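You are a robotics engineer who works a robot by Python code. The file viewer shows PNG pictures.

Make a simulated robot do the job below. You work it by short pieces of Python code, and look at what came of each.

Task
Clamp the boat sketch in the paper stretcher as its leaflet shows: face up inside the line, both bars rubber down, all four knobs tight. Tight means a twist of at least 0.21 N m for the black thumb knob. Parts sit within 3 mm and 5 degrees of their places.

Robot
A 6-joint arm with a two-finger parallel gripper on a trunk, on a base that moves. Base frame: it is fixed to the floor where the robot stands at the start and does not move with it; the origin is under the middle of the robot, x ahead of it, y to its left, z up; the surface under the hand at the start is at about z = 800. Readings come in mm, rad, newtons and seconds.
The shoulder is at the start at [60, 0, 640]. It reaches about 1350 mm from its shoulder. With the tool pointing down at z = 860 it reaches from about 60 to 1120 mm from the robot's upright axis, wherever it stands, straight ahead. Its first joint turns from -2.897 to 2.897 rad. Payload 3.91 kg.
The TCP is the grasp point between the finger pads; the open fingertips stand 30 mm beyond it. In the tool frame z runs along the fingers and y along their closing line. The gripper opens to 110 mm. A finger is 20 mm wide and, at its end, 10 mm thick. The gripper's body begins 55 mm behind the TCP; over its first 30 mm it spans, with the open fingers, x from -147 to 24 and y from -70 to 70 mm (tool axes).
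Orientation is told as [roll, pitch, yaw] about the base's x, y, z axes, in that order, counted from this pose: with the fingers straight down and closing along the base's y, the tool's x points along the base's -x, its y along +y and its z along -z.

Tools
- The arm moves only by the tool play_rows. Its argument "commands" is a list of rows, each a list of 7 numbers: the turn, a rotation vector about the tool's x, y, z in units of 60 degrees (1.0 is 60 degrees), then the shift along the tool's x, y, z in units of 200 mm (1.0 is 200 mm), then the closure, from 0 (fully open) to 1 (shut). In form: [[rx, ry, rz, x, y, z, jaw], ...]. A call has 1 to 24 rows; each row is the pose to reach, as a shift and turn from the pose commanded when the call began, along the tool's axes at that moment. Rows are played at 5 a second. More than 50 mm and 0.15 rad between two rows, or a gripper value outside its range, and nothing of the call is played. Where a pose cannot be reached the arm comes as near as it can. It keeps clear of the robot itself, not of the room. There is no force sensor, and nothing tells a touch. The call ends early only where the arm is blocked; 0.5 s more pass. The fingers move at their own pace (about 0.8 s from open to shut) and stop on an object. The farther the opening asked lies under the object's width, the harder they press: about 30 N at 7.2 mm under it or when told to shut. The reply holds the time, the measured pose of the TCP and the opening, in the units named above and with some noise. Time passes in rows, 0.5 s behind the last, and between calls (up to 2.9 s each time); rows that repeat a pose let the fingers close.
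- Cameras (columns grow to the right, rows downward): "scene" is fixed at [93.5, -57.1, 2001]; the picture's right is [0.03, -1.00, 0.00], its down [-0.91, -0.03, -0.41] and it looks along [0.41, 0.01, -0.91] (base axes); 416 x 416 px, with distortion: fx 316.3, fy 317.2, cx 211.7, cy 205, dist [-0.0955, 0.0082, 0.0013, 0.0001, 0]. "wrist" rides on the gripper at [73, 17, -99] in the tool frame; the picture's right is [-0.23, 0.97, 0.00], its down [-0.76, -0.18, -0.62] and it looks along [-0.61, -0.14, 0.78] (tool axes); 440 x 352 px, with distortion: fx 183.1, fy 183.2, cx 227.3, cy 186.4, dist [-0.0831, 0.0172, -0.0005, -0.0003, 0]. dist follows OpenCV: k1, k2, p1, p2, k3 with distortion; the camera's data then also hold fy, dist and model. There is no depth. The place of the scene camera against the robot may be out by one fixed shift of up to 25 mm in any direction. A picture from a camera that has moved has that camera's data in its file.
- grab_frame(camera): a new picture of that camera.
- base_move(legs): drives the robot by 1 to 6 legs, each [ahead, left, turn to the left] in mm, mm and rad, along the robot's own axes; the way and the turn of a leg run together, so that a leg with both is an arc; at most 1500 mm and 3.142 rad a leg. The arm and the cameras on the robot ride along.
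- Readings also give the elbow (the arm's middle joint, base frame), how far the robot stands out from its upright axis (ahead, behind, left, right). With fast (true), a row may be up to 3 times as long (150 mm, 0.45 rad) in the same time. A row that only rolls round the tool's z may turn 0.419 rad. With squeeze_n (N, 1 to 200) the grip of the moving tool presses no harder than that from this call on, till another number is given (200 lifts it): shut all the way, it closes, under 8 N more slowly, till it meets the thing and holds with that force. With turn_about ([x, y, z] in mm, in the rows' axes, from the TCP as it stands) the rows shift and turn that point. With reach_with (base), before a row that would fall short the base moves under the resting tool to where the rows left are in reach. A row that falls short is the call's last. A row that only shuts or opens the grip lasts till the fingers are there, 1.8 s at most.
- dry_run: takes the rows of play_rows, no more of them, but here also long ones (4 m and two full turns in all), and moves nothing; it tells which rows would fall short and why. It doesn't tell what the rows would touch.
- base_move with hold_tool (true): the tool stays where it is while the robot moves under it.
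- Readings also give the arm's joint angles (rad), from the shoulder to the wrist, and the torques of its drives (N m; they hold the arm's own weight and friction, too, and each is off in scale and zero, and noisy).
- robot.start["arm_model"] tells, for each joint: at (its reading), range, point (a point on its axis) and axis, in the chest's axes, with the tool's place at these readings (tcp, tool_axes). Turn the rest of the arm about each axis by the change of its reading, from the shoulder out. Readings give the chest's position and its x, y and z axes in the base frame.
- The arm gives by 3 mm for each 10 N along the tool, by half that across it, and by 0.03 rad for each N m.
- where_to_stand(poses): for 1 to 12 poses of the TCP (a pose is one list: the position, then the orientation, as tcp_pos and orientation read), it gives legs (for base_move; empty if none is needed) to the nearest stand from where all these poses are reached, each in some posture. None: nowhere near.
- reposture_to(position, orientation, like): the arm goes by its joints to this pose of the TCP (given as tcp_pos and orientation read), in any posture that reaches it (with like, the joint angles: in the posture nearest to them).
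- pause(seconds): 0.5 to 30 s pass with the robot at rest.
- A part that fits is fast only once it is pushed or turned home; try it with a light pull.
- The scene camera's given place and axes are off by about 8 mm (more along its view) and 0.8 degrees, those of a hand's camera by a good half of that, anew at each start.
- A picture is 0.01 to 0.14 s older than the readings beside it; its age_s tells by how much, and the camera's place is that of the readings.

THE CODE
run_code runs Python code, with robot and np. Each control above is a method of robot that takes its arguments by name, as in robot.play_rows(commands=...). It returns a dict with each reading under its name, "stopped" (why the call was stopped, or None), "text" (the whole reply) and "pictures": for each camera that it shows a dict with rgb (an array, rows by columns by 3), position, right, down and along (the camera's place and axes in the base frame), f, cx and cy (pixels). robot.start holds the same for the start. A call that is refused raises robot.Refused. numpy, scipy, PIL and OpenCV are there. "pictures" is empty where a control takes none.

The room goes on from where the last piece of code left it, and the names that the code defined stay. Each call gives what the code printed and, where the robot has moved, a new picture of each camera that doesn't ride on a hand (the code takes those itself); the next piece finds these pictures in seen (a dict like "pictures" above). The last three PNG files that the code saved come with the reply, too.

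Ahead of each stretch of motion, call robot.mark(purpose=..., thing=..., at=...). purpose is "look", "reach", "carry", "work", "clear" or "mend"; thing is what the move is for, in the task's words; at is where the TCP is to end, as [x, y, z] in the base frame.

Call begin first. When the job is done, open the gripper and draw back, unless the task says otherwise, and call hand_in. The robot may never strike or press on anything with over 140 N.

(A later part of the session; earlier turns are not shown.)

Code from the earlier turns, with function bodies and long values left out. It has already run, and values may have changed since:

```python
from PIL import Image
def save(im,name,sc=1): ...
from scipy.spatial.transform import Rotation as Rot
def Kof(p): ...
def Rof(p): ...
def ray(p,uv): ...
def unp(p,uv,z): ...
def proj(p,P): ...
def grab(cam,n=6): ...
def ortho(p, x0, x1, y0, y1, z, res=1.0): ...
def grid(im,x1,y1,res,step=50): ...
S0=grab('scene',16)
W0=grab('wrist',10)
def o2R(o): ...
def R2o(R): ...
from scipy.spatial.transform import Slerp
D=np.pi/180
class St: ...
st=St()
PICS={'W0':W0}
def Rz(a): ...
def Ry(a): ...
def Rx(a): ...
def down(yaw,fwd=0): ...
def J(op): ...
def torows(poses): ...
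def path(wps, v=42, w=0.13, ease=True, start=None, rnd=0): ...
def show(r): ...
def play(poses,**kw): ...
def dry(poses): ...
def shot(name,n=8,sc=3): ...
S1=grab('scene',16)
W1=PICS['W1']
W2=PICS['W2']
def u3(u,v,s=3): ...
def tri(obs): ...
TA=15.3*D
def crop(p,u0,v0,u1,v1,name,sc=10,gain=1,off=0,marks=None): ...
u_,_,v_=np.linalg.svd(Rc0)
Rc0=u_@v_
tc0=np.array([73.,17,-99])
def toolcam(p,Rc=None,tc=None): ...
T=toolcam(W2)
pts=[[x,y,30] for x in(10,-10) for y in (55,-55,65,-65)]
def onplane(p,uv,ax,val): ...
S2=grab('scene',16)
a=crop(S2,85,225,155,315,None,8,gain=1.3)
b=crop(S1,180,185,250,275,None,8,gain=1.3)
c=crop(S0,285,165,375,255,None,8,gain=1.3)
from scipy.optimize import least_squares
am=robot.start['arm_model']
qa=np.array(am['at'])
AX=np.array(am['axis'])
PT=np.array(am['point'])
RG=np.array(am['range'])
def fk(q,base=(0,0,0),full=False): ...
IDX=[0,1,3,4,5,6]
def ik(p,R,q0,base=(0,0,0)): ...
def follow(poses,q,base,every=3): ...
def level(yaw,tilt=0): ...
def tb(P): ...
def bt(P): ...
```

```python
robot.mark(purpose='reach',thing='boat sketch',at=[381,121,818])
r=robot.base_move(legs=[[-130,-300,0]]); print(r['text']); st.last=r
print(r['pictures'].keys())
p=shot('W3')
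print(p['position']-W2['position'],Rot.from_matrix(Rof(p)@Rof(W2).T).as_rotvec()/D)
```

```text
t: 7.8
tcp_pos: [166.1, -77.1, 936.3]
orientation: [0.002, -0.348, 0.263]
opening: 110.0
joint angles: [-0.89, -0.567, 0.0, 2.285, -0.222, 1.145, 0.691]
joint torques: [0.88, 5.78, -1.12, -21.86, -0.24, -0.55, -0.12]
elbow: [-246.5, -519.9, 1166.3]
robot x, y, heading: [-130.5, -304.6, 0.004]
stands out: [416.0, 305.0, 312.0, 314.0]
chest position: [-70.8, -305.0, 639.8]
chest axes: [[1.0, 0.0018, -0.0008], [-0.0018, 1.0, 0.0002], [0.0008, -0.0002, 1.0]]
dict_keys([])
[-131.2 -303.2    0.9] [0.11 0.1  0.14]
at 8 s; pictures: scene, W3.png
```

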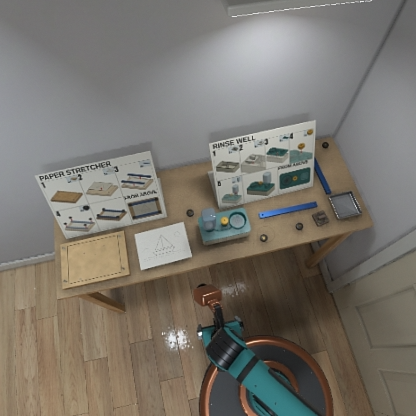

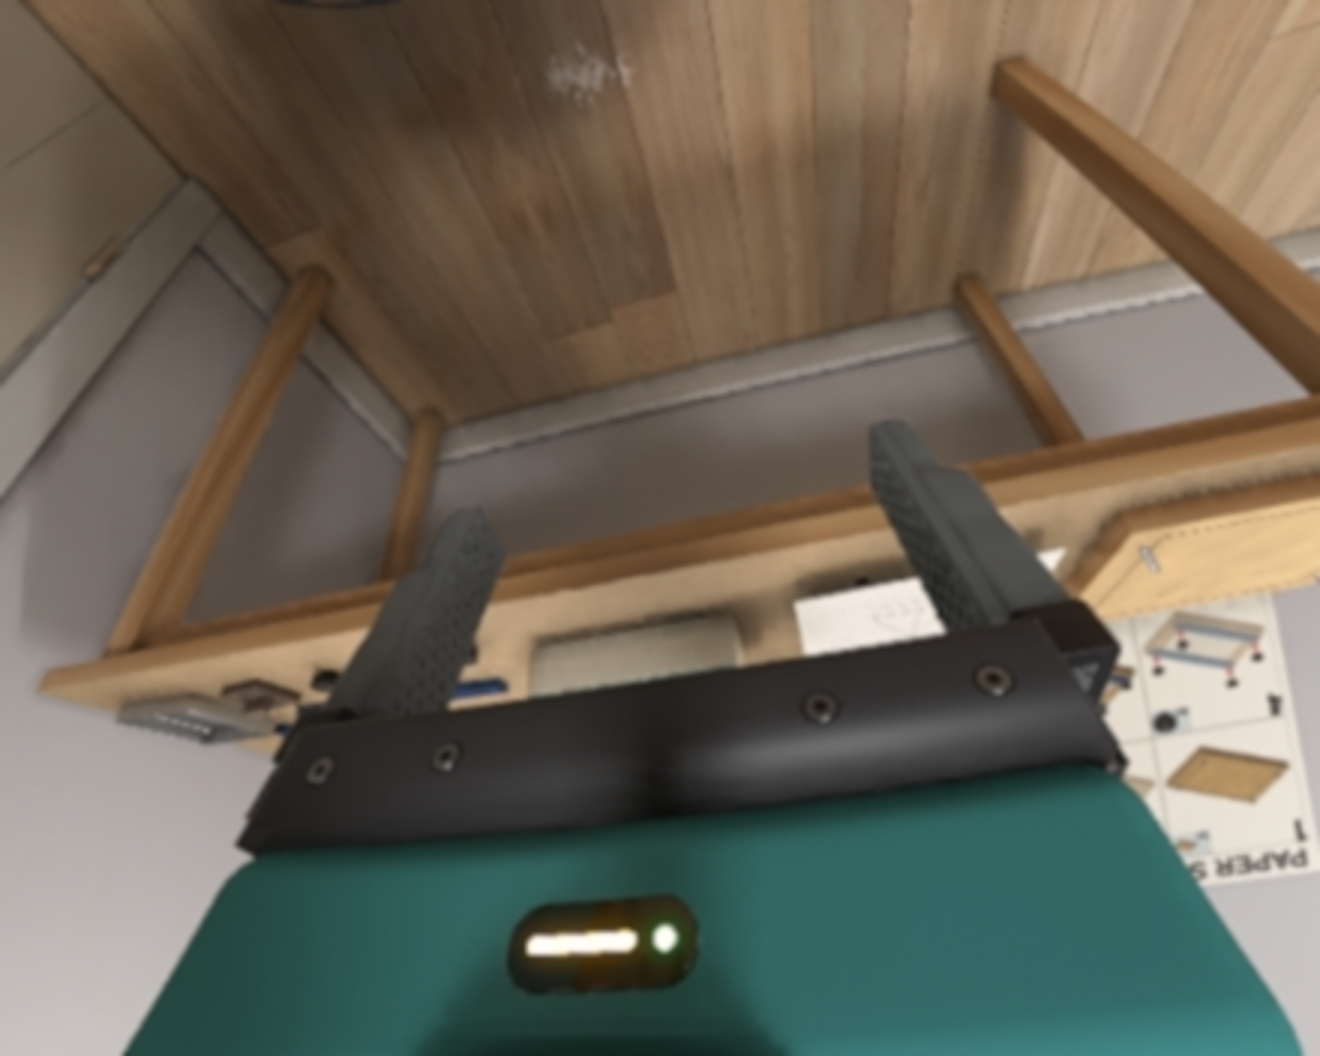

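```python
S3=grab('scene',16)
st.p=st.p+np.array([-131.6,-303.0,0]); st.R=Rz(0.08*D)@st.R
SY=17.66; sa=np.array([np.cos(SY*D),np.sin(SY*D),0]); E=np.array([398.4,126.4,817.5])
pre=E-sa*85+np.array([0,0,22])
Rm=Slerp([0,1],Rot.from_matrix([st.R,level(SY,4)]))(0.62).as_matrix()
Pa=path([((285,85,905),Rm,J(60))])
Pb=path([(pre,level(SY,4),J(24))],start=Pa[-1])
dry(Pa+Pb)
play(Pa); shot('W4')
play(Pb); shot('W5');
```

```text
every row is in reach
t 11.5 tcp [282.0, 87.1, 908.9] o [-1.051, -0.42, 1.38] open 60.0 stop None | err [-3.   2.1  3.9] [ 0.23  0.   -0.05] 
   q [-1.154, -0.215, 0.0, 2.295, -1.321, 0.972, 0.796] tq [0.34, -11.43, -0.78, -19.55, -0.83, 0.13, -0.15]
t 13.7 tcp [314.5, 101.5, 841.7] o [-1.501, 0.002, 1.885] open 24.1 stop None | err [-2.91  0.89  2.2 ] [-0.11 -0.04  0.34] 
   q [-1.065, -0.091, 0.0, 2.503, -2.201, 1.007, 1.0] tq [-0.4, -15.6, -0.81, -17.11, -0.54, 1.03, -0.12]
at 14 s; pictures: scene, W4.png, W5.png
```

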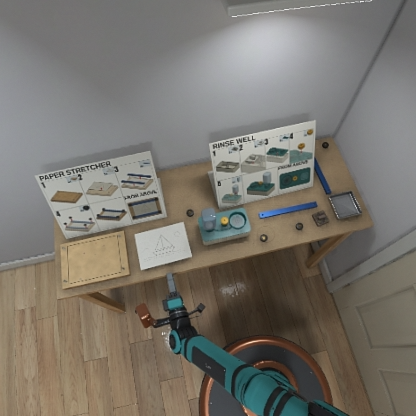

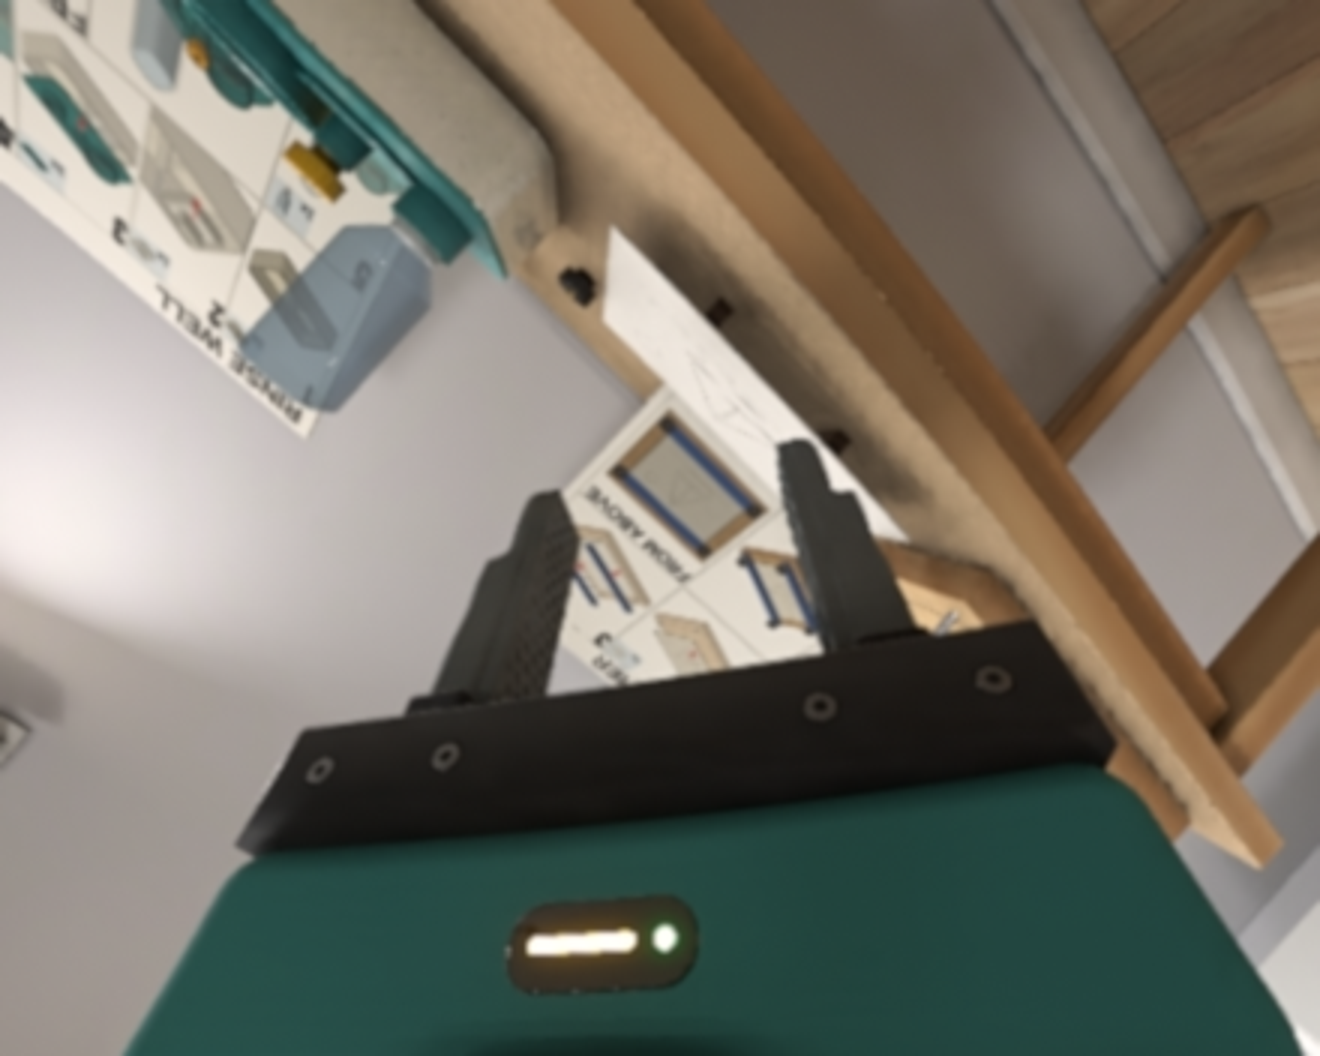

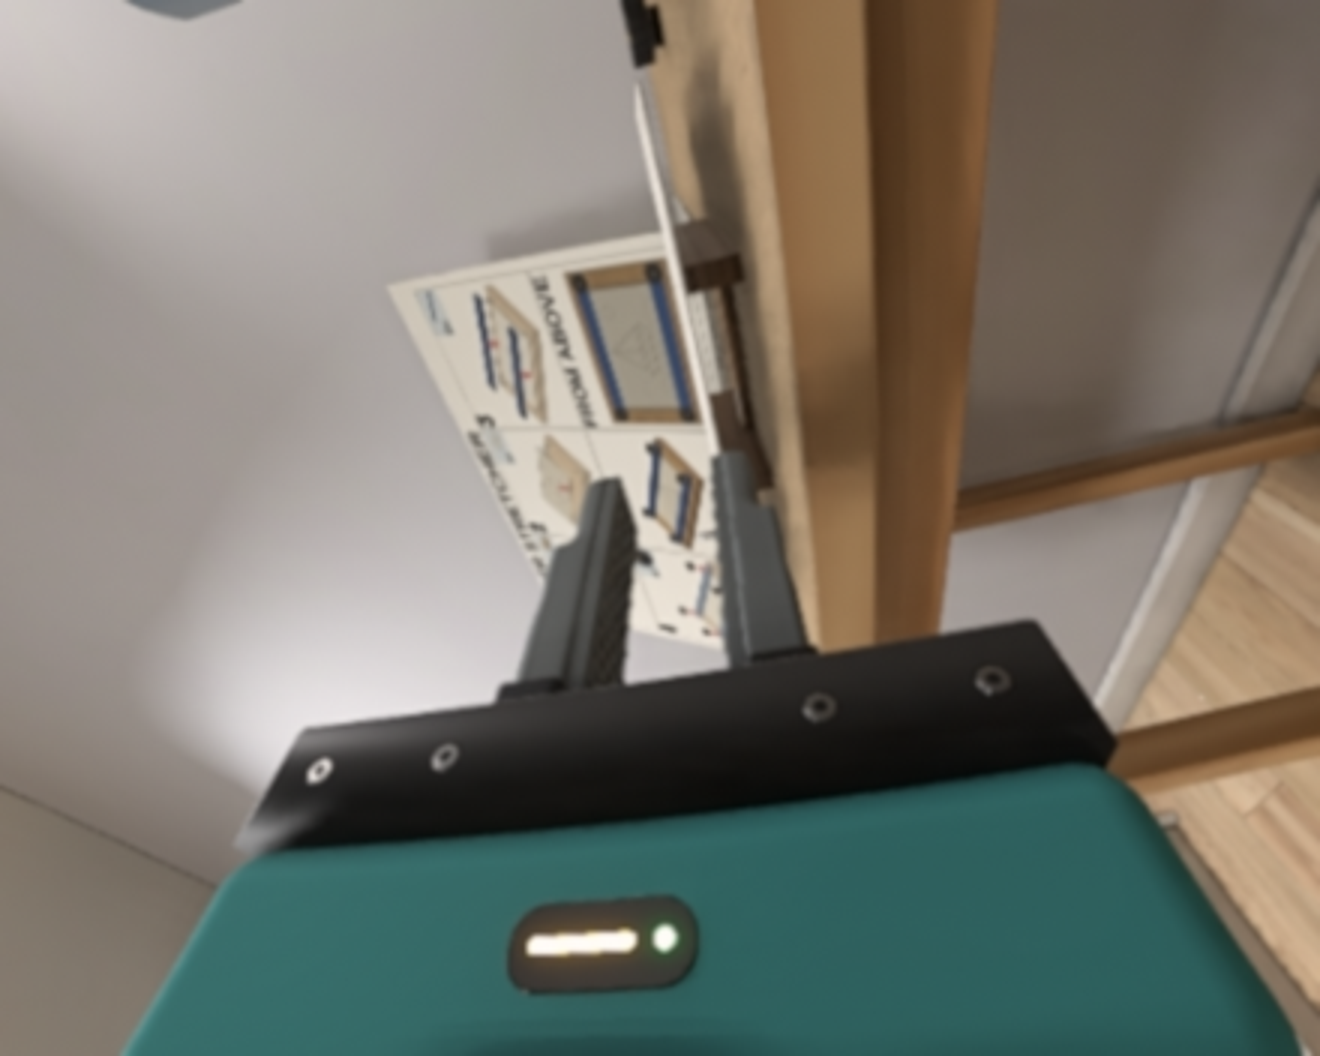

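```python
W3,W4,W5=PICS['W3'],PICS['W4'],PICS['W5']; S5=grab('scene',16)
crop(W5,120,0,300,230,'a.png',7,gain=1.15)
crop(W4,150,60,330,230,'b.png',8,gain=1.1)
crop(W3,250,150,440,300,'c.png',8,gain=1.0);
```

```text
at 14 s; pictures: a.png, b.png, c.png
```

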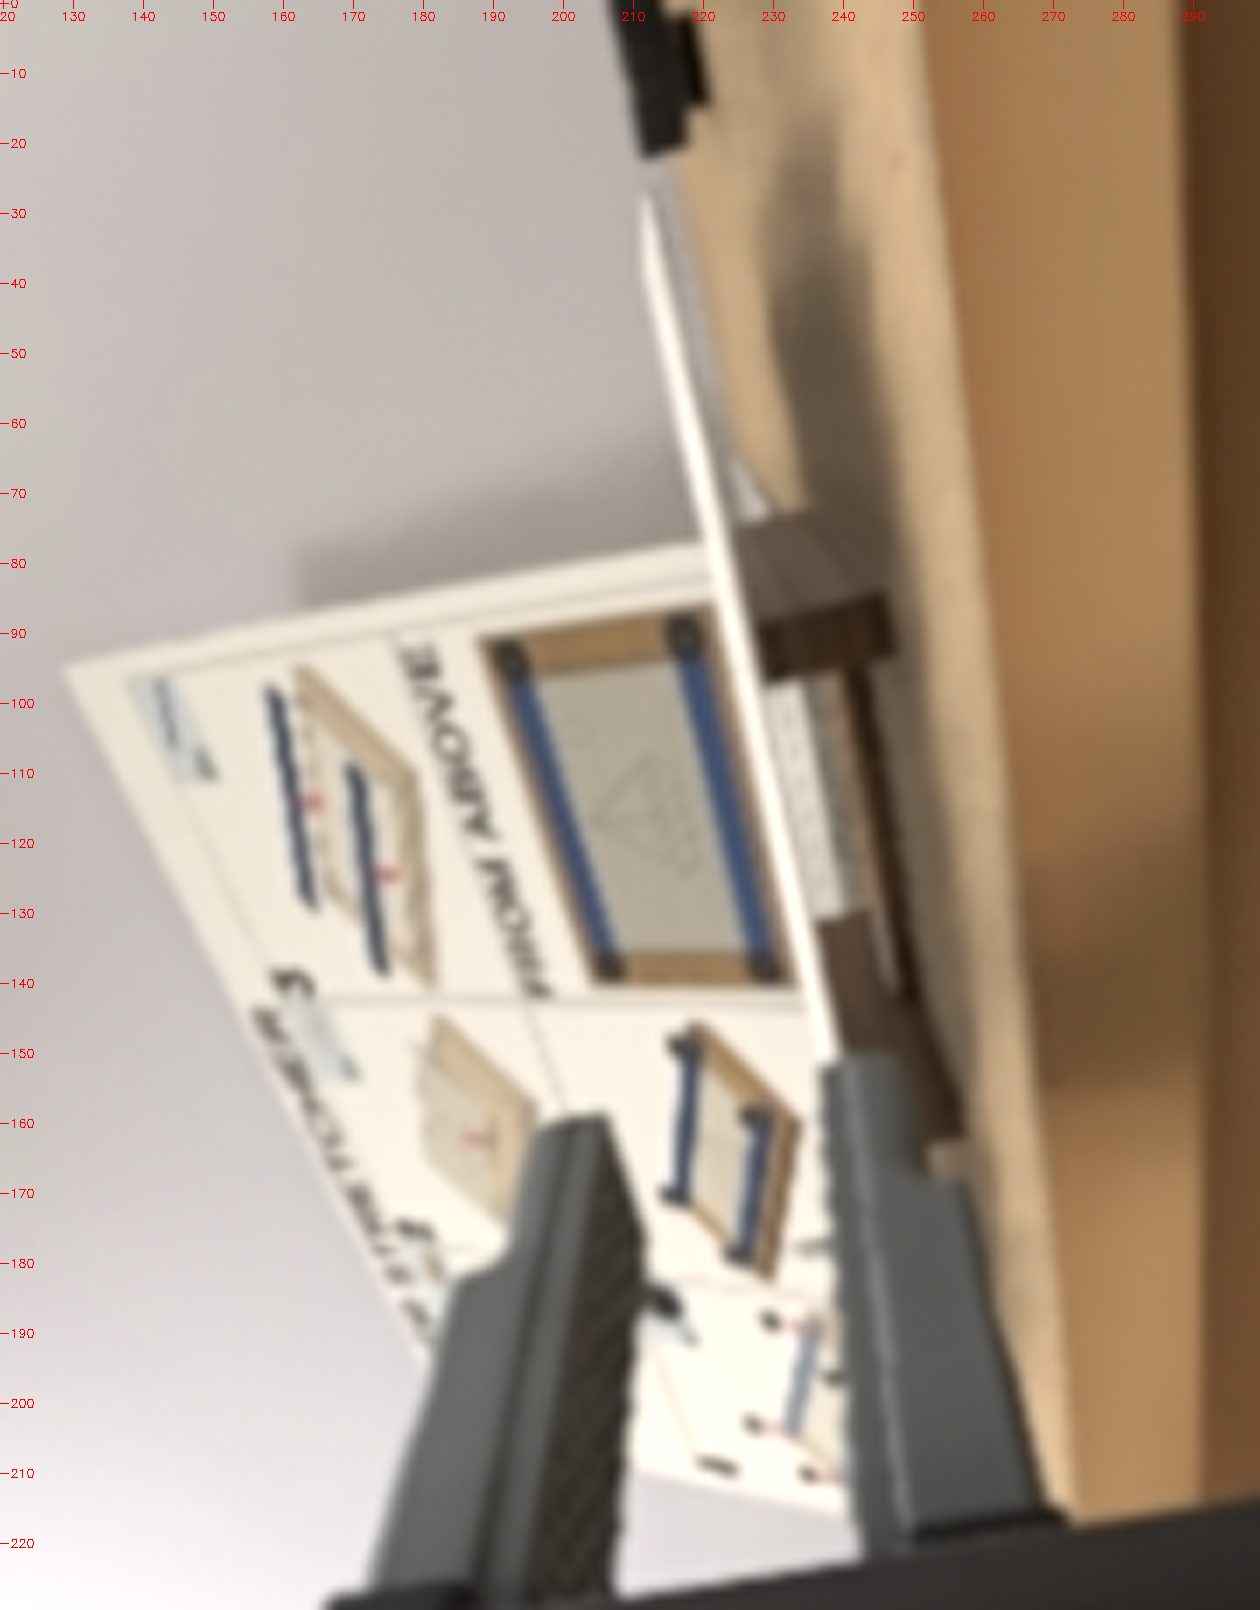

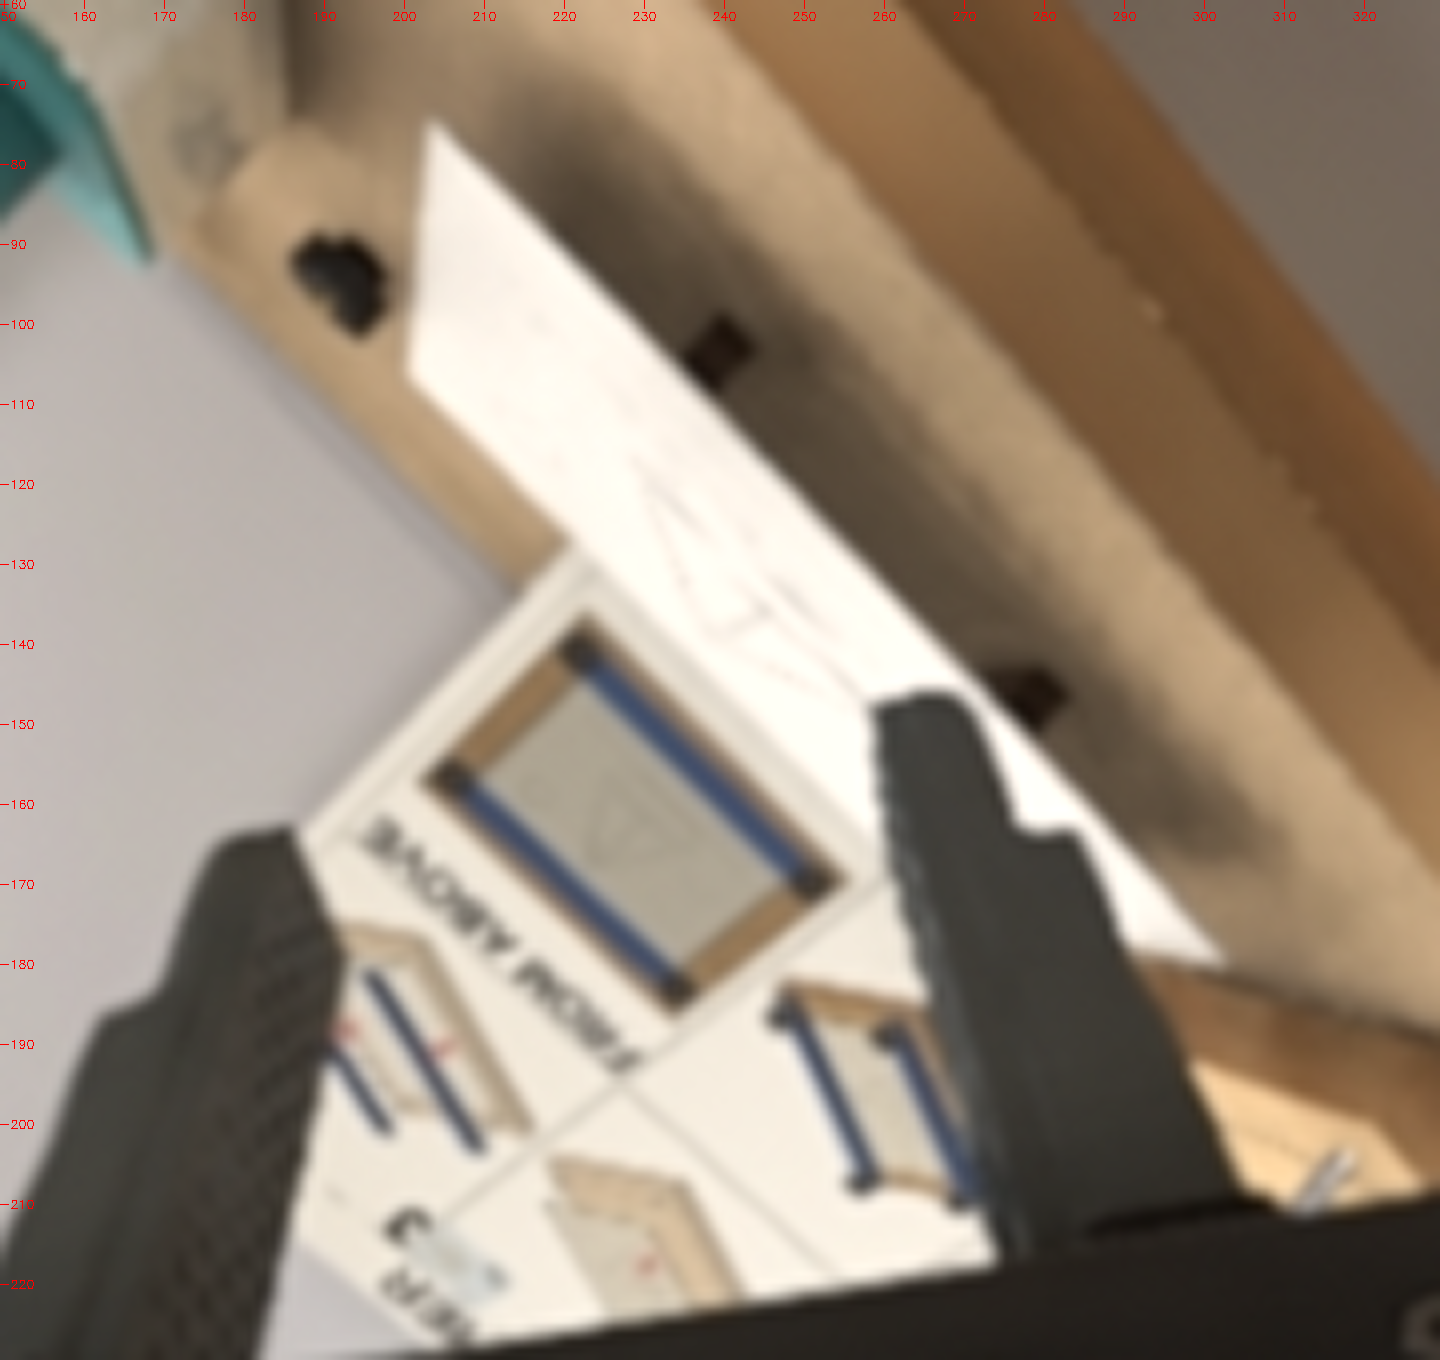

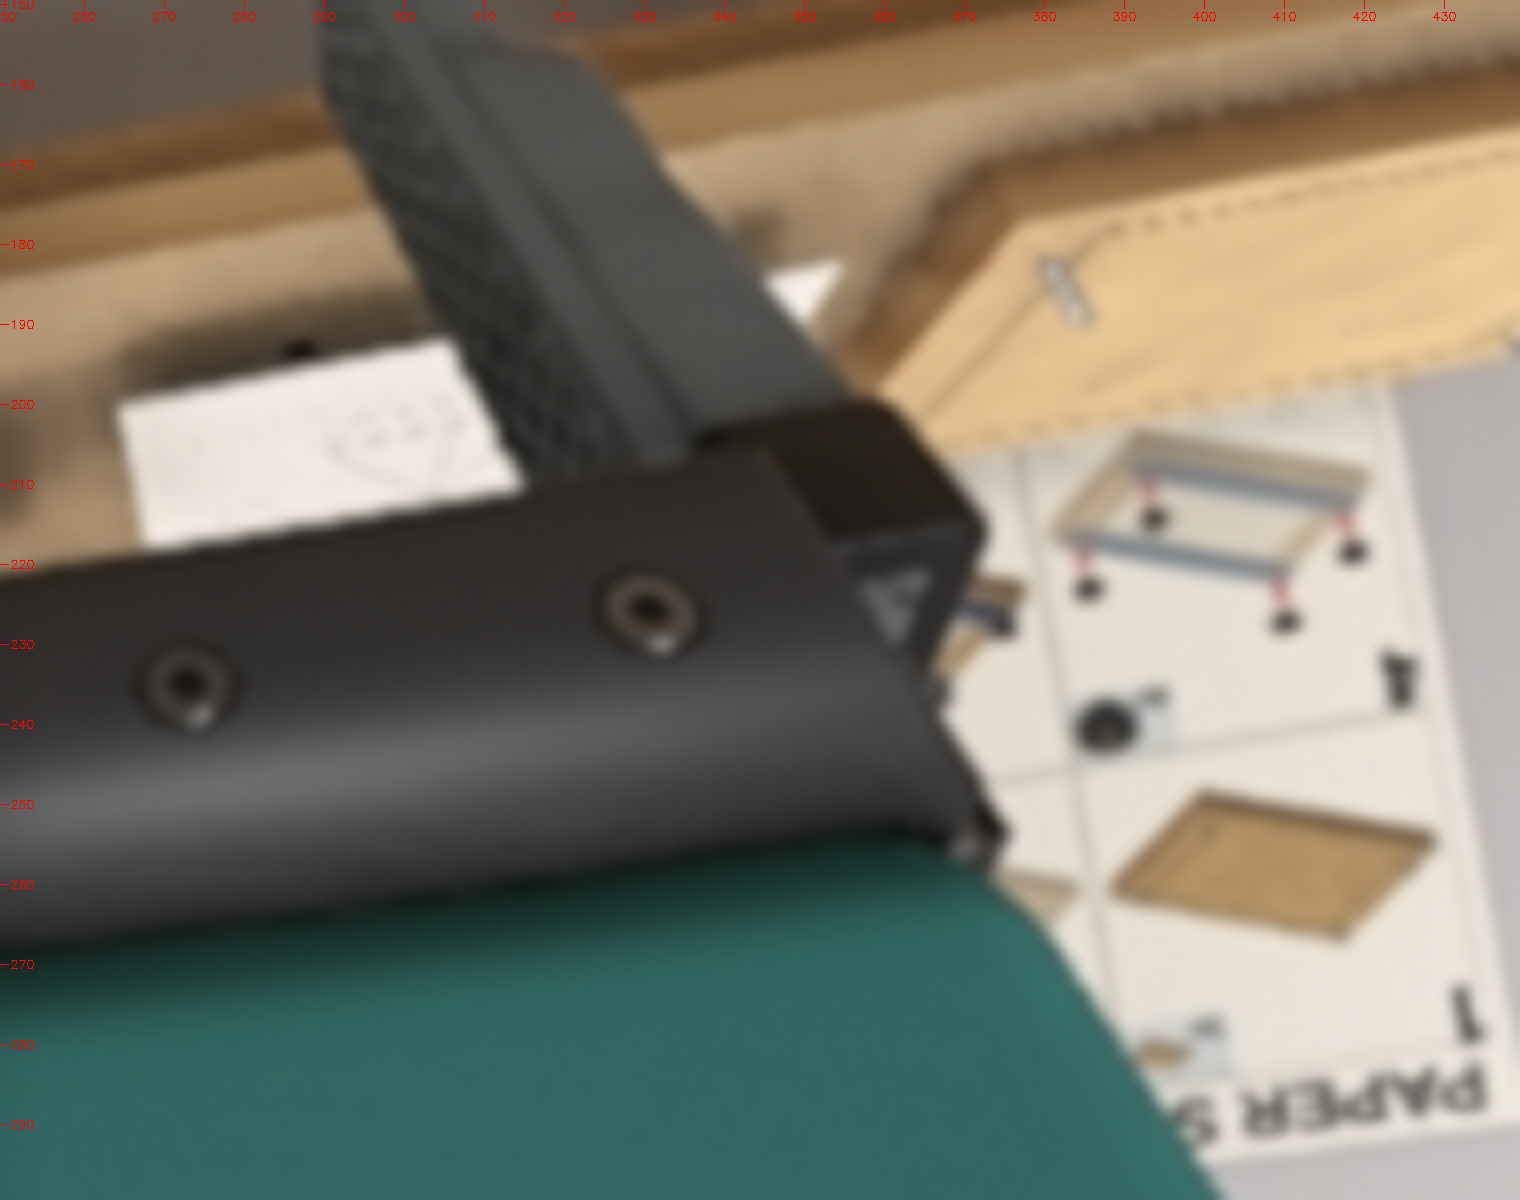

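```python
OBS={}
def add(pic,u0,v0,sc,**kw):
    for k,v in kw.items(): OBS.setdefault(k,{})[pic]=np.array([u0+v[0]/sc-.5,v0+v[1]/sc-.5])
add('W5',120,0,7,A=(686,636),B=(510,662),C=(611,968),Dd=(765,968),ar1=(389,876),ar2=(314,803),ar3=(481,1138),k4ur=(770,1321),k4ul=(753,1423),k4ll=(809,1473),k4in=(660,1303),fur=(681,1045),flr=(752,1117),ful=(673,1195),fll=(738,1255),gx=(529,1006),sNR=(646,190),r1=(886,590),r2=(895,657),ltr=(62,667))
add('W4',150,60,8,A=(579,653),B=(450,777),C=(677,988),Dd=(812,885),ar1=(444,1048),ar2=(348,1028),ar3=(647,1265),gx=(618,1087),fur=(778,1015),flr=(885,1038),ful=(859,1184),sNR=(431,119),sFR=(406,375),sNL=(1226,964),r1=(723,312),r2=(757,349),bNR=(1375,1125))
add('W3',250,150,8,sNR=(116,405),sNL=(846,261),bNR=(1015,222),lNR=(1100,235),k4ur=(1088,588),k4ul=(1285,621),k4ll=(1352,552),k4in=(1106,727))
add('W1',330,130,8,Dd=(483,337),C=(590,558),ar1=(577,930),ar2=(487,1050),gx=(737,710),flr=(762,340),fur=(686,455),bFR=(707,132),sFL=(560,97),top=(136,136))
add('W1',90,30,4,sNR=(774,312),sNL=(1327,101),kn2=(194,544))
add('W1',0,0,3,yel=(654.5,601.5))
add('W2',80,110,8,A=(933,849),Dd=(1279,793),sNR=(136,491),sNL=(1084,219),sFL=(1271,641))
add('W2',230,60,7,bNR=(122,472),lNR=(281,497),bFR=(204,930))
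add('W2',0,0,3,top=(558.5,580.5))
add('W0',90,0,4,yel=(1246,497),kn2=(805,432))
FING=[(110,1,1,(289.5,141.5)),(110,-1,1,(290.3,162)),(110,1,-1,(159.5,168.7)),(110,-1,-1,(167.7,185)),(60,1,1,(258.5,147.9)),(60,1,-1,(185.9,162.9)),(60,-1,-1,(192.7,178.2)),(24,1,1,(236.5,151.9)),(24,1,-1,(206.2,158.6)),(24,-1,-1,(212.1,176.6))]
Rc0=np.mean([p['Rt'].T@Rof(p) for p in PICS.values()],0); u_,_,v_=np.linalg.svd(Rc0); Rc0=u_@v_
print([p['Rt'].T@(p['position']-p['tcp']) for p in PICS.values()])
def toolpose(p,w=0.0):
    R=Rof(p)@Rc0.T; t=p['position']-R@tc0
    R2=Rot.from_rotvec(w*Rot.from_matrix(p['Rt']@R.T).as_rotvec()).as_matrix()@R
    return t*(1-w)+w*p['tcp'],R2
def pj(X,o,Rw,p=W0):
    c=(np.atleast_2d(X)-o)@Rw; x=c[:,0]/c[:,2]; y=c[:,1]/c[:,2]; r2=x*x+y*y; k1,k2,p1,p2,k3=p['dist']
    g=1+k1*r2+k2*r2*r2
    return np.c_[p['f']*(x*g+2*p1*x*y+p2*(r2+2*x*x))+p['cx'],p['fy']*(y*g+p1*(r2+2*y*y)+2*p2*x*y)+p['cy']]
def BA(w=0,useF=True,sp=.6,sr=.001,verbose=True,spx=.35):
    names=[k for k in OBS if len(OBS[k])>1]; pics=sorted({q for k in names for q in OBS[k]})
    TP={k:toolpose(PICS[k],w) for k in pics}
    X0=np.array([tri([(PICS[q],uv) for q,uv in OBS[k].items()])[0] for k in names])
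    idx={q:[i for i,k in enumerate(names) if q in OBS[k]] for q in pics}; UV={q:np.array([OBS[names[i]][q] for i in idx[q]]) for q in pics}
    def un(x): return tc0+x[:3],Rot.from_rotvec(x[3:6]/1000).as_matrix()@Rc0,x[6:9],x[9:9+6*len(pics)].reshape(-1,6),x[9+6*len(pics):].reshape(-1,3)
    def f(x,det=False):
        tc,Rc,fg,dp,X=un(x); res=[x[:3]/4,x[3:6]/8,fg/np.array([2,2,1.])]; dd={}
        for q,d in zip(pics,dp):
            t,R=TP[q]; t=t+d[:3]; R=Rot.from_rotvec(d[3:]/1000).as_matrix()@R
            e=pj(X[idx[q]],t+R@tc,R@Rc)-UV[q]; dd[q]=e; res+=[e.ravel()/spx,d[:3]/sp,d[3:]/1000/sr]
        if useF:
            e=pj(np.array([[sx*(10+fg[1]),sy*(o/2+fg[2]),30+fg[0]] for o,sx,sy,_ in FING]),tc,Rc)-np.array([x[3] for x in FING]); res.append(e.ravel()/.5); dd['F']=e
        return dd if det else np.concatenate(res)
    s=least_squares(f,np.r_[np.zeros(9+6*len(pics)),X0.ravel()],loss='soft_l1')
    tc,Rc,fg,dp,X=un(s.x); sd=np.sqrt(np.diag(np.linalg.inv(s.jac.T@s.jac)))
    print('w',w,'cost %.1f'%s.cost,'mount',s.x[:6],'sd',sd[:6],'finger',fg)
    if verbose:
        dd=f(s.x,True)
        for q,d in zip(pics,dp): print(q,d,'rms %.2f'%np.sqrt((dd[q]**2).mean()),[(names[i],e) for i,e in zip(idx[q],dd[q]) if np.abs(e).max()>.7])
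        if useF: print(dd['F'].T)
    return dict(tc=tc,Rc=Rc,X=dict(zip(names,X)),dp=dict(zip(pics,dp)),fg=fg,w=w)
for w in (0,.5,1): BA(w,False,verbose=False)
for w in (0,1): BA(w,True,verbose=False)
CAL=BA(0.5)
for k,v in CAL['X'].items(): print(k,tb(v))
```

```text
[array([  73.82,   17.83, -100.79]), array([ 72.46,  18.75, -98.95]), array([ 73.84,  16.88, -97.72]), array([ 72.74,  18.06, -99.96]), array([ 73.38,  18.55, -99.48]), array([ 72.64,  16.97, -98.69])]
w 0 cost 13.6 mount [ 4.71  7.82 -2.36 -3.01 -3.26 -2.44] sd [2.73 2.55 3.36 2.41 2.9  2.29] finger [-0.  0.  0.]
w 0.5 cost 13.4 mount [ 4.91  7.91 -3.18 -3.85 -2.55 -2.34] sd [2.84 2.66 3.55 2.44 2.9  2.29] finger [-0. -0.  0.]
w 1 cost 15.9 mount [ 4.95  8.18 -3.78 -4.88 -1.68 -2.12] sd [3.03 2.87 3.83 2.57 3.   2.35] finger [-0. -0. -0.]
w 0 cost 19.9 mount [ 8.15  4.47 -6.17 -1.78 -5.46 -3.8 ] sd [0.68 0.39 1.2  1.94 2.32 1.82] finger [-1.75 -0.63  0.99]
w 1 cost 23.0 mount [ 8.32  4.25 -7.95 -3.91 -3.67 -3.99] sd [0.71 0.41 1.24 1.94 2.39 1.78] finger [-2.68 -0.58  1.15]
w 0.5 cost 20.0 mount [ 8.25  4.36 -7.11 -2.82 -4.61 -3.95] sd [0.69 0.4  1.19 1.9  2.32 1.77] finger [-2.26 -0.6   1.08]
W0 [-0.05 -0.02 -0.02 -0.02  0.04  0.01] rms 0.02 []
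W1 [-0.02  0.27 -0.07 -0.06  0.33 -0.23] rms 0.10 []
W2 [ 0.15  0.09  0.25  0.27 -0.2  -0.05] rms 0.10 []
W3 [ 0.04 -0.03  0.15  0.13 -0.19 -0.21] rms 0.16 []
W4 [ 0.08 -0.12 -0.38 -1.22  0.23  0.84] rms 0.21 []
W5 [-0.19 -0.17  0.04  0.55 -0.28 -0.14] rms 0.11 []
[[ 0.07 -0.25 -0.3   0.35 -0.06 -0.12  0.44  0.08 -0.26 -0.03]
 [ 0.24 -0.4  -0.23 -0.17 -0.02 -0.1   1.78  0.38 -0.02 -0.25]]
A [620.09  15.02 834.75]
B [648.16  14.9  889.04]
C [650.47 121.08 888.45]
Dd [619.59 120.56 834.83]
ar1 [692.53  83.36 962.24]
ar2 [704.35  54.33 981.39]
ar3 [706.88 207.9  974.43]
k4ur [633.16 284.65 867.28]
k4ul [646.45 356.21 889.5 ]
k4ll [636.14 386.21 870.07]
k4in [658.72 282.27 914.39]
fur [641.31 152.56 871.64]
flr [628.26 180.93 852.35]
ful [657.64 226.71 894.01]
gx [671.82 137.12 926.59]
sNR [413.98 -77.99 823.46]
r1 [437.46 -24.23 800.54]
r2 [435.33 -15.08 801.08]
sNL [404.19 123.16 822.78]
bNR [398.34 167.6  823.61]
lNR [411.79 196.3  825.  ]
bFR [576.19 169.82 825.55]
sFL [553.36 130.5  823.44]
top [528.65  27.32 823.49]
kn2 [ 427.52 -368.39  819.3 ]
yel [ 503.05 -225.18  895.83]
at 14 s; pictures: none, as the robot has not moved
```

```python
FING=[x for x in FING if not (x[0]==60 and x[1]==-1)]
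CAL=BA(0.3,verbose=False)
def cal(name):
    p=PICS[name]; t,R=toolpose(p,CAL['w'])
    if name in CAL['dp']:
        d=CAL['dp'][name]; t=t+d[:3]; R=Rot.from_rotvec(d[3:]/1000).as_matrix()@R
    q=dict(p); q['position']=t+R@CAL['tc']; q['right'],q['down'],q['along']=(R@CAL['Rc']).T; q['T']=t; q['RT']=R
    return q
def tcam(name): return toolcam(PICS[name],CAL['Rc'],CAL['tc'])
def cp(u0,v0,sc,*pts): return np.array([[u0+x/sc-.5,v0+y/sc-.5] for x,y in pts])
print('lower finger',onplane(tcam('W5'),cp(120,0,7,(819,1067),(890,1052),(915,1085),(927,1172),(968,1190),(990,1290),(1045,1500),(1072,1522),(850,1450)),0,9.5))
print('upper finger',onplane(tcam('W5'),cp(120,0,7,(607,1114),(540,1128),(505,1255),(455,1280),(428,1370),(368,1585)),0,9.5))
c5=cal('W5'); c2=cal('W2'); c4=cal('W4'); c3=cal('W3'); c1=cal('W1')
print('tool',tb(c5['T']),'cmd',tb(st.p),'cam',tb(c5['position']))
for k in('sNR','sNL','sFL','r1','r2','bNR','lNR','bFR'): print(k,tb(CAL['X'][k]))
print('rails',tb(unp(c4,cp(150,60,8,(723,312),(757,349),(1045,663),(1071,696)),800.7)))
print('cross',tb(unp(c5,cp(120,0,7,(868,680),(918,1000),(810,512),(968,1138)),800.7)))
print('edge5',tb(unp(c5,cp(120,0,7,(920,30),(962,500),(1010,1000),(1070,1480)),800.7)))
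print('edge4',tb(unp(c4,cp(150,60,8,(718,5),(1000,312),(1430,860)),800.7)))
print('edge2',tb(unp(c2,[(230,98.3),(300,81.5),(380,64),(100,137),(160,119.5)],800.7)))
print('board bottom W2',tb(unp(c2,[(245.3,117.2),(340,94.5),(430,75)],800.7)))
for z in (820,822,824): print(z,'board top',tb(unp(c2,[(246.9,126.8),(430,87.6),(258.7,192.5),(269.5,130.7),(429.3,97.4),(376.3,167.8),(272,186.8)],z)))
```

```text
w 0.3 cost 16.3 mount [ 8.3   4.38 -6.78 -2.42 -4.98 -3.72] sd [0.68 0.39 1.19 1.89 2.31 1.77] finger [-2.15 -0.49  1.01]
lower finger [[  9.5   13.    28.47]
 [  9.5   21.44  28.62]
 [  9.5   23.49  19.95]
 [  9.5   22.9    2.41]
 [  9.5   26.43  -2.03]
 [  9.5   26.27 -17.73]
 [  9.5   26.69 -42.57]
 [  9.5   28.19 -45.01]
 [  9.5   12.8  -34.29]]
upper finger [[  9.5  -12.82  27.65]
 [  9.5  -21.25  27.64]
 [  9.5  -21.64   2.06]
 [  9.5  -26.7   -0.74]
 [  9.5  -26.78 -14.77]
 [  9.5  -26.62 -40.69]]
tool [330.2   14.91 841.64] cmd [332.71  13.29 839.5 ] cam [226.95 -71.12 827.78]
sNR [414.01 -77.92 823.38]
sNL [404.32 123.08 822.65]
sFL [553.39 130.36 823.37]
r1 [437.34 -24.25 800.53]
r2 [435.22 -15.12 801.07]
bNR [398.36 167.46 823.54]
lNR [411.67 196.09 825.05]
bFR [576.23 169.64 825.46]
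rails [[436.32 -24.02 800.7 ]
 [436.11 -15.06 800.7 ]
 [432.32  65.66 800.7 ]
 [433.34  74.63 800.7 ]]
cross [[482.64   0.51 800.7 ]
 [486.28  71.59 800.7 ]
 [543.27 -20.2  800.7 ]
 [434.24  74.93 800.7 ]]
edge5 [[363.06 -81.34 800.7 ]
 [369.21 -45.92 800.7 ]
 [374.34  13.04 800.7 ]
 [364.13  97.21 800.7 ]]
edge4 [[364.86 -51.9  800.7 ]
 [360.7    2.58 800.7 ]
 [362.89 112.79 800.7 ]]
edge2 [[367.8  153.47 800.7 ]
 [366.96 239.05 800.7 ]
 [366.09 332.47 800.7 ]
 [372.82 -40.83 800.7 ]
 [372.08  56.63 800.7 ]]
board bottom W2 [[401.16 168.06 800.7 ]
 [397.06 294.46 800.7 ]
 [395.43 407.53 800.7 ]]
820 board top [[401.41 167.51 820.  ]
 [398.48 397.17 820.  ]
 [586.26 169.78 820.  ]
 [416.63 196.88 820.  ]
 [414.01 406.97 820.  ]
 [571.76 409.96 820.  ]
 [571.87 198.56 820.  ]]
822 board top [[399.64 167.46 822.  ]
 [396.74 394.68 822.  ]
 [582.53 169.7  822.  ]
 [414.7  196.51 822.  ]
 [412.11 404.38 822.  ]
 [568.19 407.34 822.  ]
 [568.29 198.18 822.  ]]
824 board top [[397.87 167.4  824.  ]
 [395.   392.2  824.  ]
 [578.81 169.63 824.  ]
 [412.77 196.15 824.  ]
 [410.21 401.79 824.  ]
 [564.62 404.72 824.  ]
 [564.72 197.8  824.  ]]
at 14 s; pictures: none, as the robot has not moved
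```

```python
def rebase(name,k=1.0):
    c=cal(name); st.p=st.p+k*(c['T']-st.p); st.R=Rot.from_rotvec(k*Rot.from_matrix(c['RT']@st.R.T).as_rotvec()).as_matrix()@st.R
st.p=st.p+np.array([-2.7,1.2,2.4])
SY=18.05; sa=np.array([np.cos(SY*D),np.sin(SY*D),0]); E=bt([409.2,22.6,823.1])
robot.mark(purpose='reach',thing='boat sketch',at=list(E-sa*16))
play(path([(E-sa*44+[0,0,1],level(SY,0),J(11))],v=14)); shot('W6',sc=0)
c6=cal('W6'); print(tb(c6['T']),tb(st.p),Rot.from_matrix(c6['RT']@st.R.T).as_rotvec()/D)
ed=[CAL['X']['sNR']+(CAL['X']['sNL']-CAL['X']['sNR'])*t for t in np.linspace(0,1,11)]
crop(c6,150,0,320,230,'a.png',6,marks=proj(c6,ed+[CAL['X'][k] for k in('A','B','C','Dd','r1','r2','ar1','ar2')]));
```

```text
t 15.2 tcp [346.5, 117.0, 822.8] o [-1.572, 0.003, 1.886] open 11.1 stop None | err [-0.4   0.86 -1.3 ] [-0.14 -0.12  0.01] 
   q [-1.016, 0.01, 0.0, 2.482, -2.328, 1.094, 1.115] tq [-1.12, -19.46, -0.59, -16.19, -0.37, 1.2, -0.19]
[364.53  22.09 823.44] [365.25  20.49 824.1 ] [-0.08 -0.09  0.01]
at 15 s; pictures: scene, a.png
```

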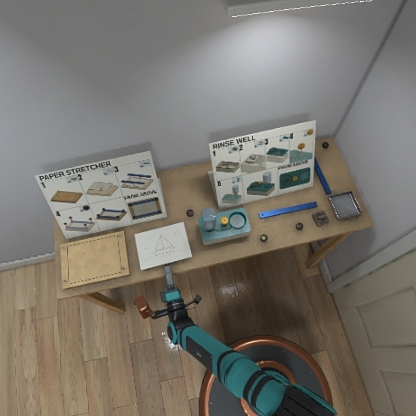

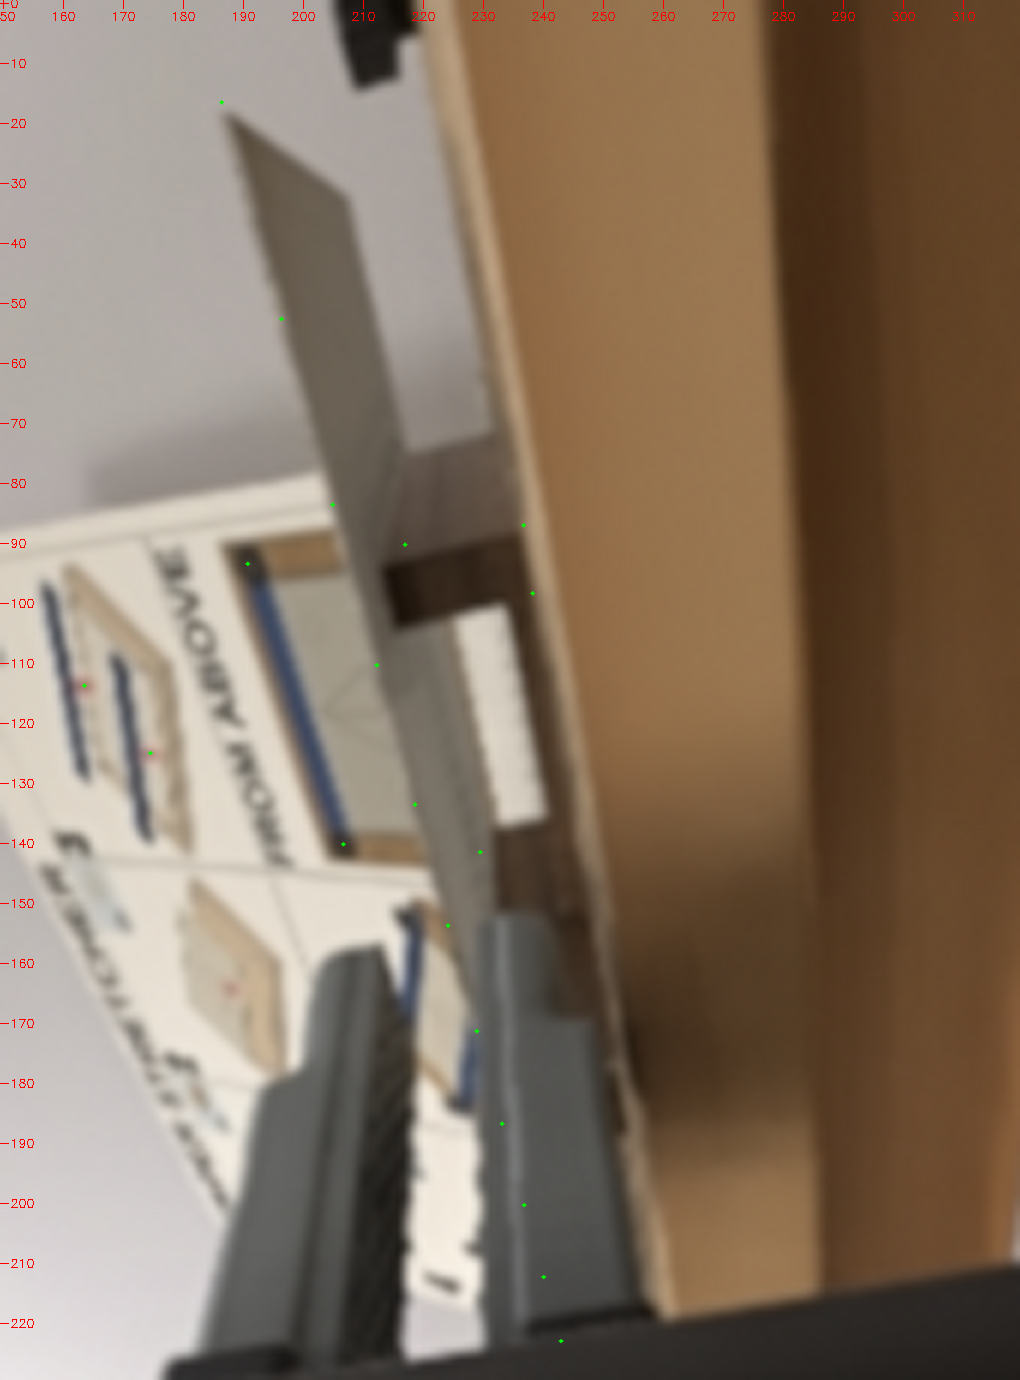

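```python
add('W6',150,0,6,sNR=(223,108),sFR=(348,197),B=(248,562),C=(343,844),ar1=(150,753),ar2=(83,685),ar3=(231,988),fur=(404,915),r1=(523,531),r2=(533,593))
g=E-sa*16+[0,0,0.6]
P=path([(g,level(SY,0),J(11))],v=12)+[(g,level(SY,0),1.0)]
play(P); shot('W7',sc=0)
c7=cal('W7'); print(tb(c7['T']),tb(st.p))
crop(c7,150,0,320,230,'a.png',6,marks=proj(c7,ed+[CAL['X'][k] for k in('A','B','C','Dd','r1','r2','ar1','ar2')]));
```

```text
t 16.9 tcp [373.4, 125.8, 822.1] o [-1.57, 0.003, 1.885] open 0.3 stop None | err [-0.12  0.98 -1.6 ] [-0.18 -0.01 -0.05] 
   q [-0.974, 0.044, 0.0, 2.443, -2.367, 1.072, 1.129] tq [0.14, -22.17, -1.0, -16.14, -0.29, 1.23, -0.17]
[393.96  22.25 823.17] [393.22  21.83 823.7 ]
at 17 s; pictures: scene, a.png
```

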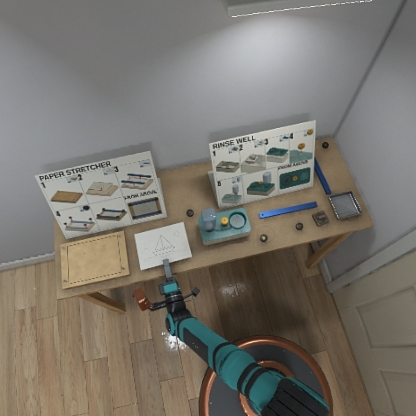

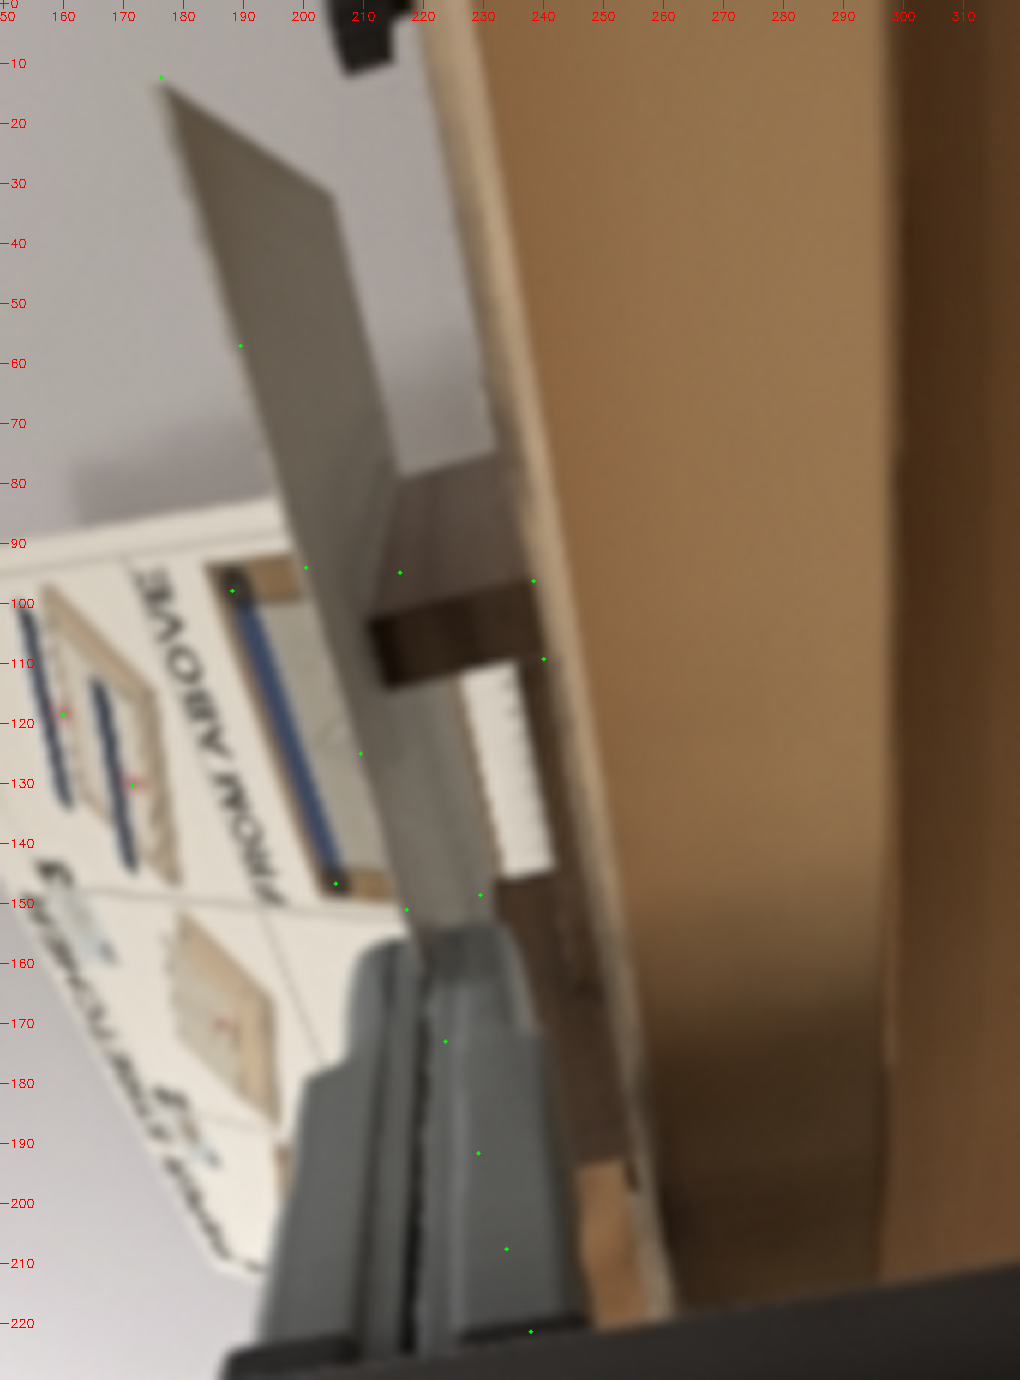

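```python
add('W7',150,0,6,B=(234,588),C=(336,883),ar1=(134,783),ar2=(63,713),ar3=(224,1024),r1=(536,578))
BY=16.0
tgt=bt([367,301,885])
robot.mark(purpose='carry',thing='boat sketch',at=list(bt([367,301,825])))
P=path([(st.p+[0,0,12],st.R,1,12),(bt([385,45,880]),st.R,1,30),(tgt,level(BY,0),1,40)],rnd=.7)
play(P); shot('W8')
c8=cal('W8')
crop(c8,130,0,340,230,'a.png',6,marks=proj(c8,[CAL['X'][k] for k in('A','B','C','Dd','bNR','bFR','lNR','ar1','ar2')]));
```

```text
t 19.7 tcp [272.6, 387.2, 886.2] o [-1.569, 0.0, 1.851] open 0.3 stop None | err [-1.97  0.03  1.2 ] [-0.03  0.1   0.05] 
   q [-1.342, 0.26, 0.0, 2.0, -1.911, 1.185, 0.757] tq [-0.19, -36.44, -0.78, -19.2, -0.89, 0.8, 0.06]
at 20 s; pictures: scene, W8.png, a.png
```

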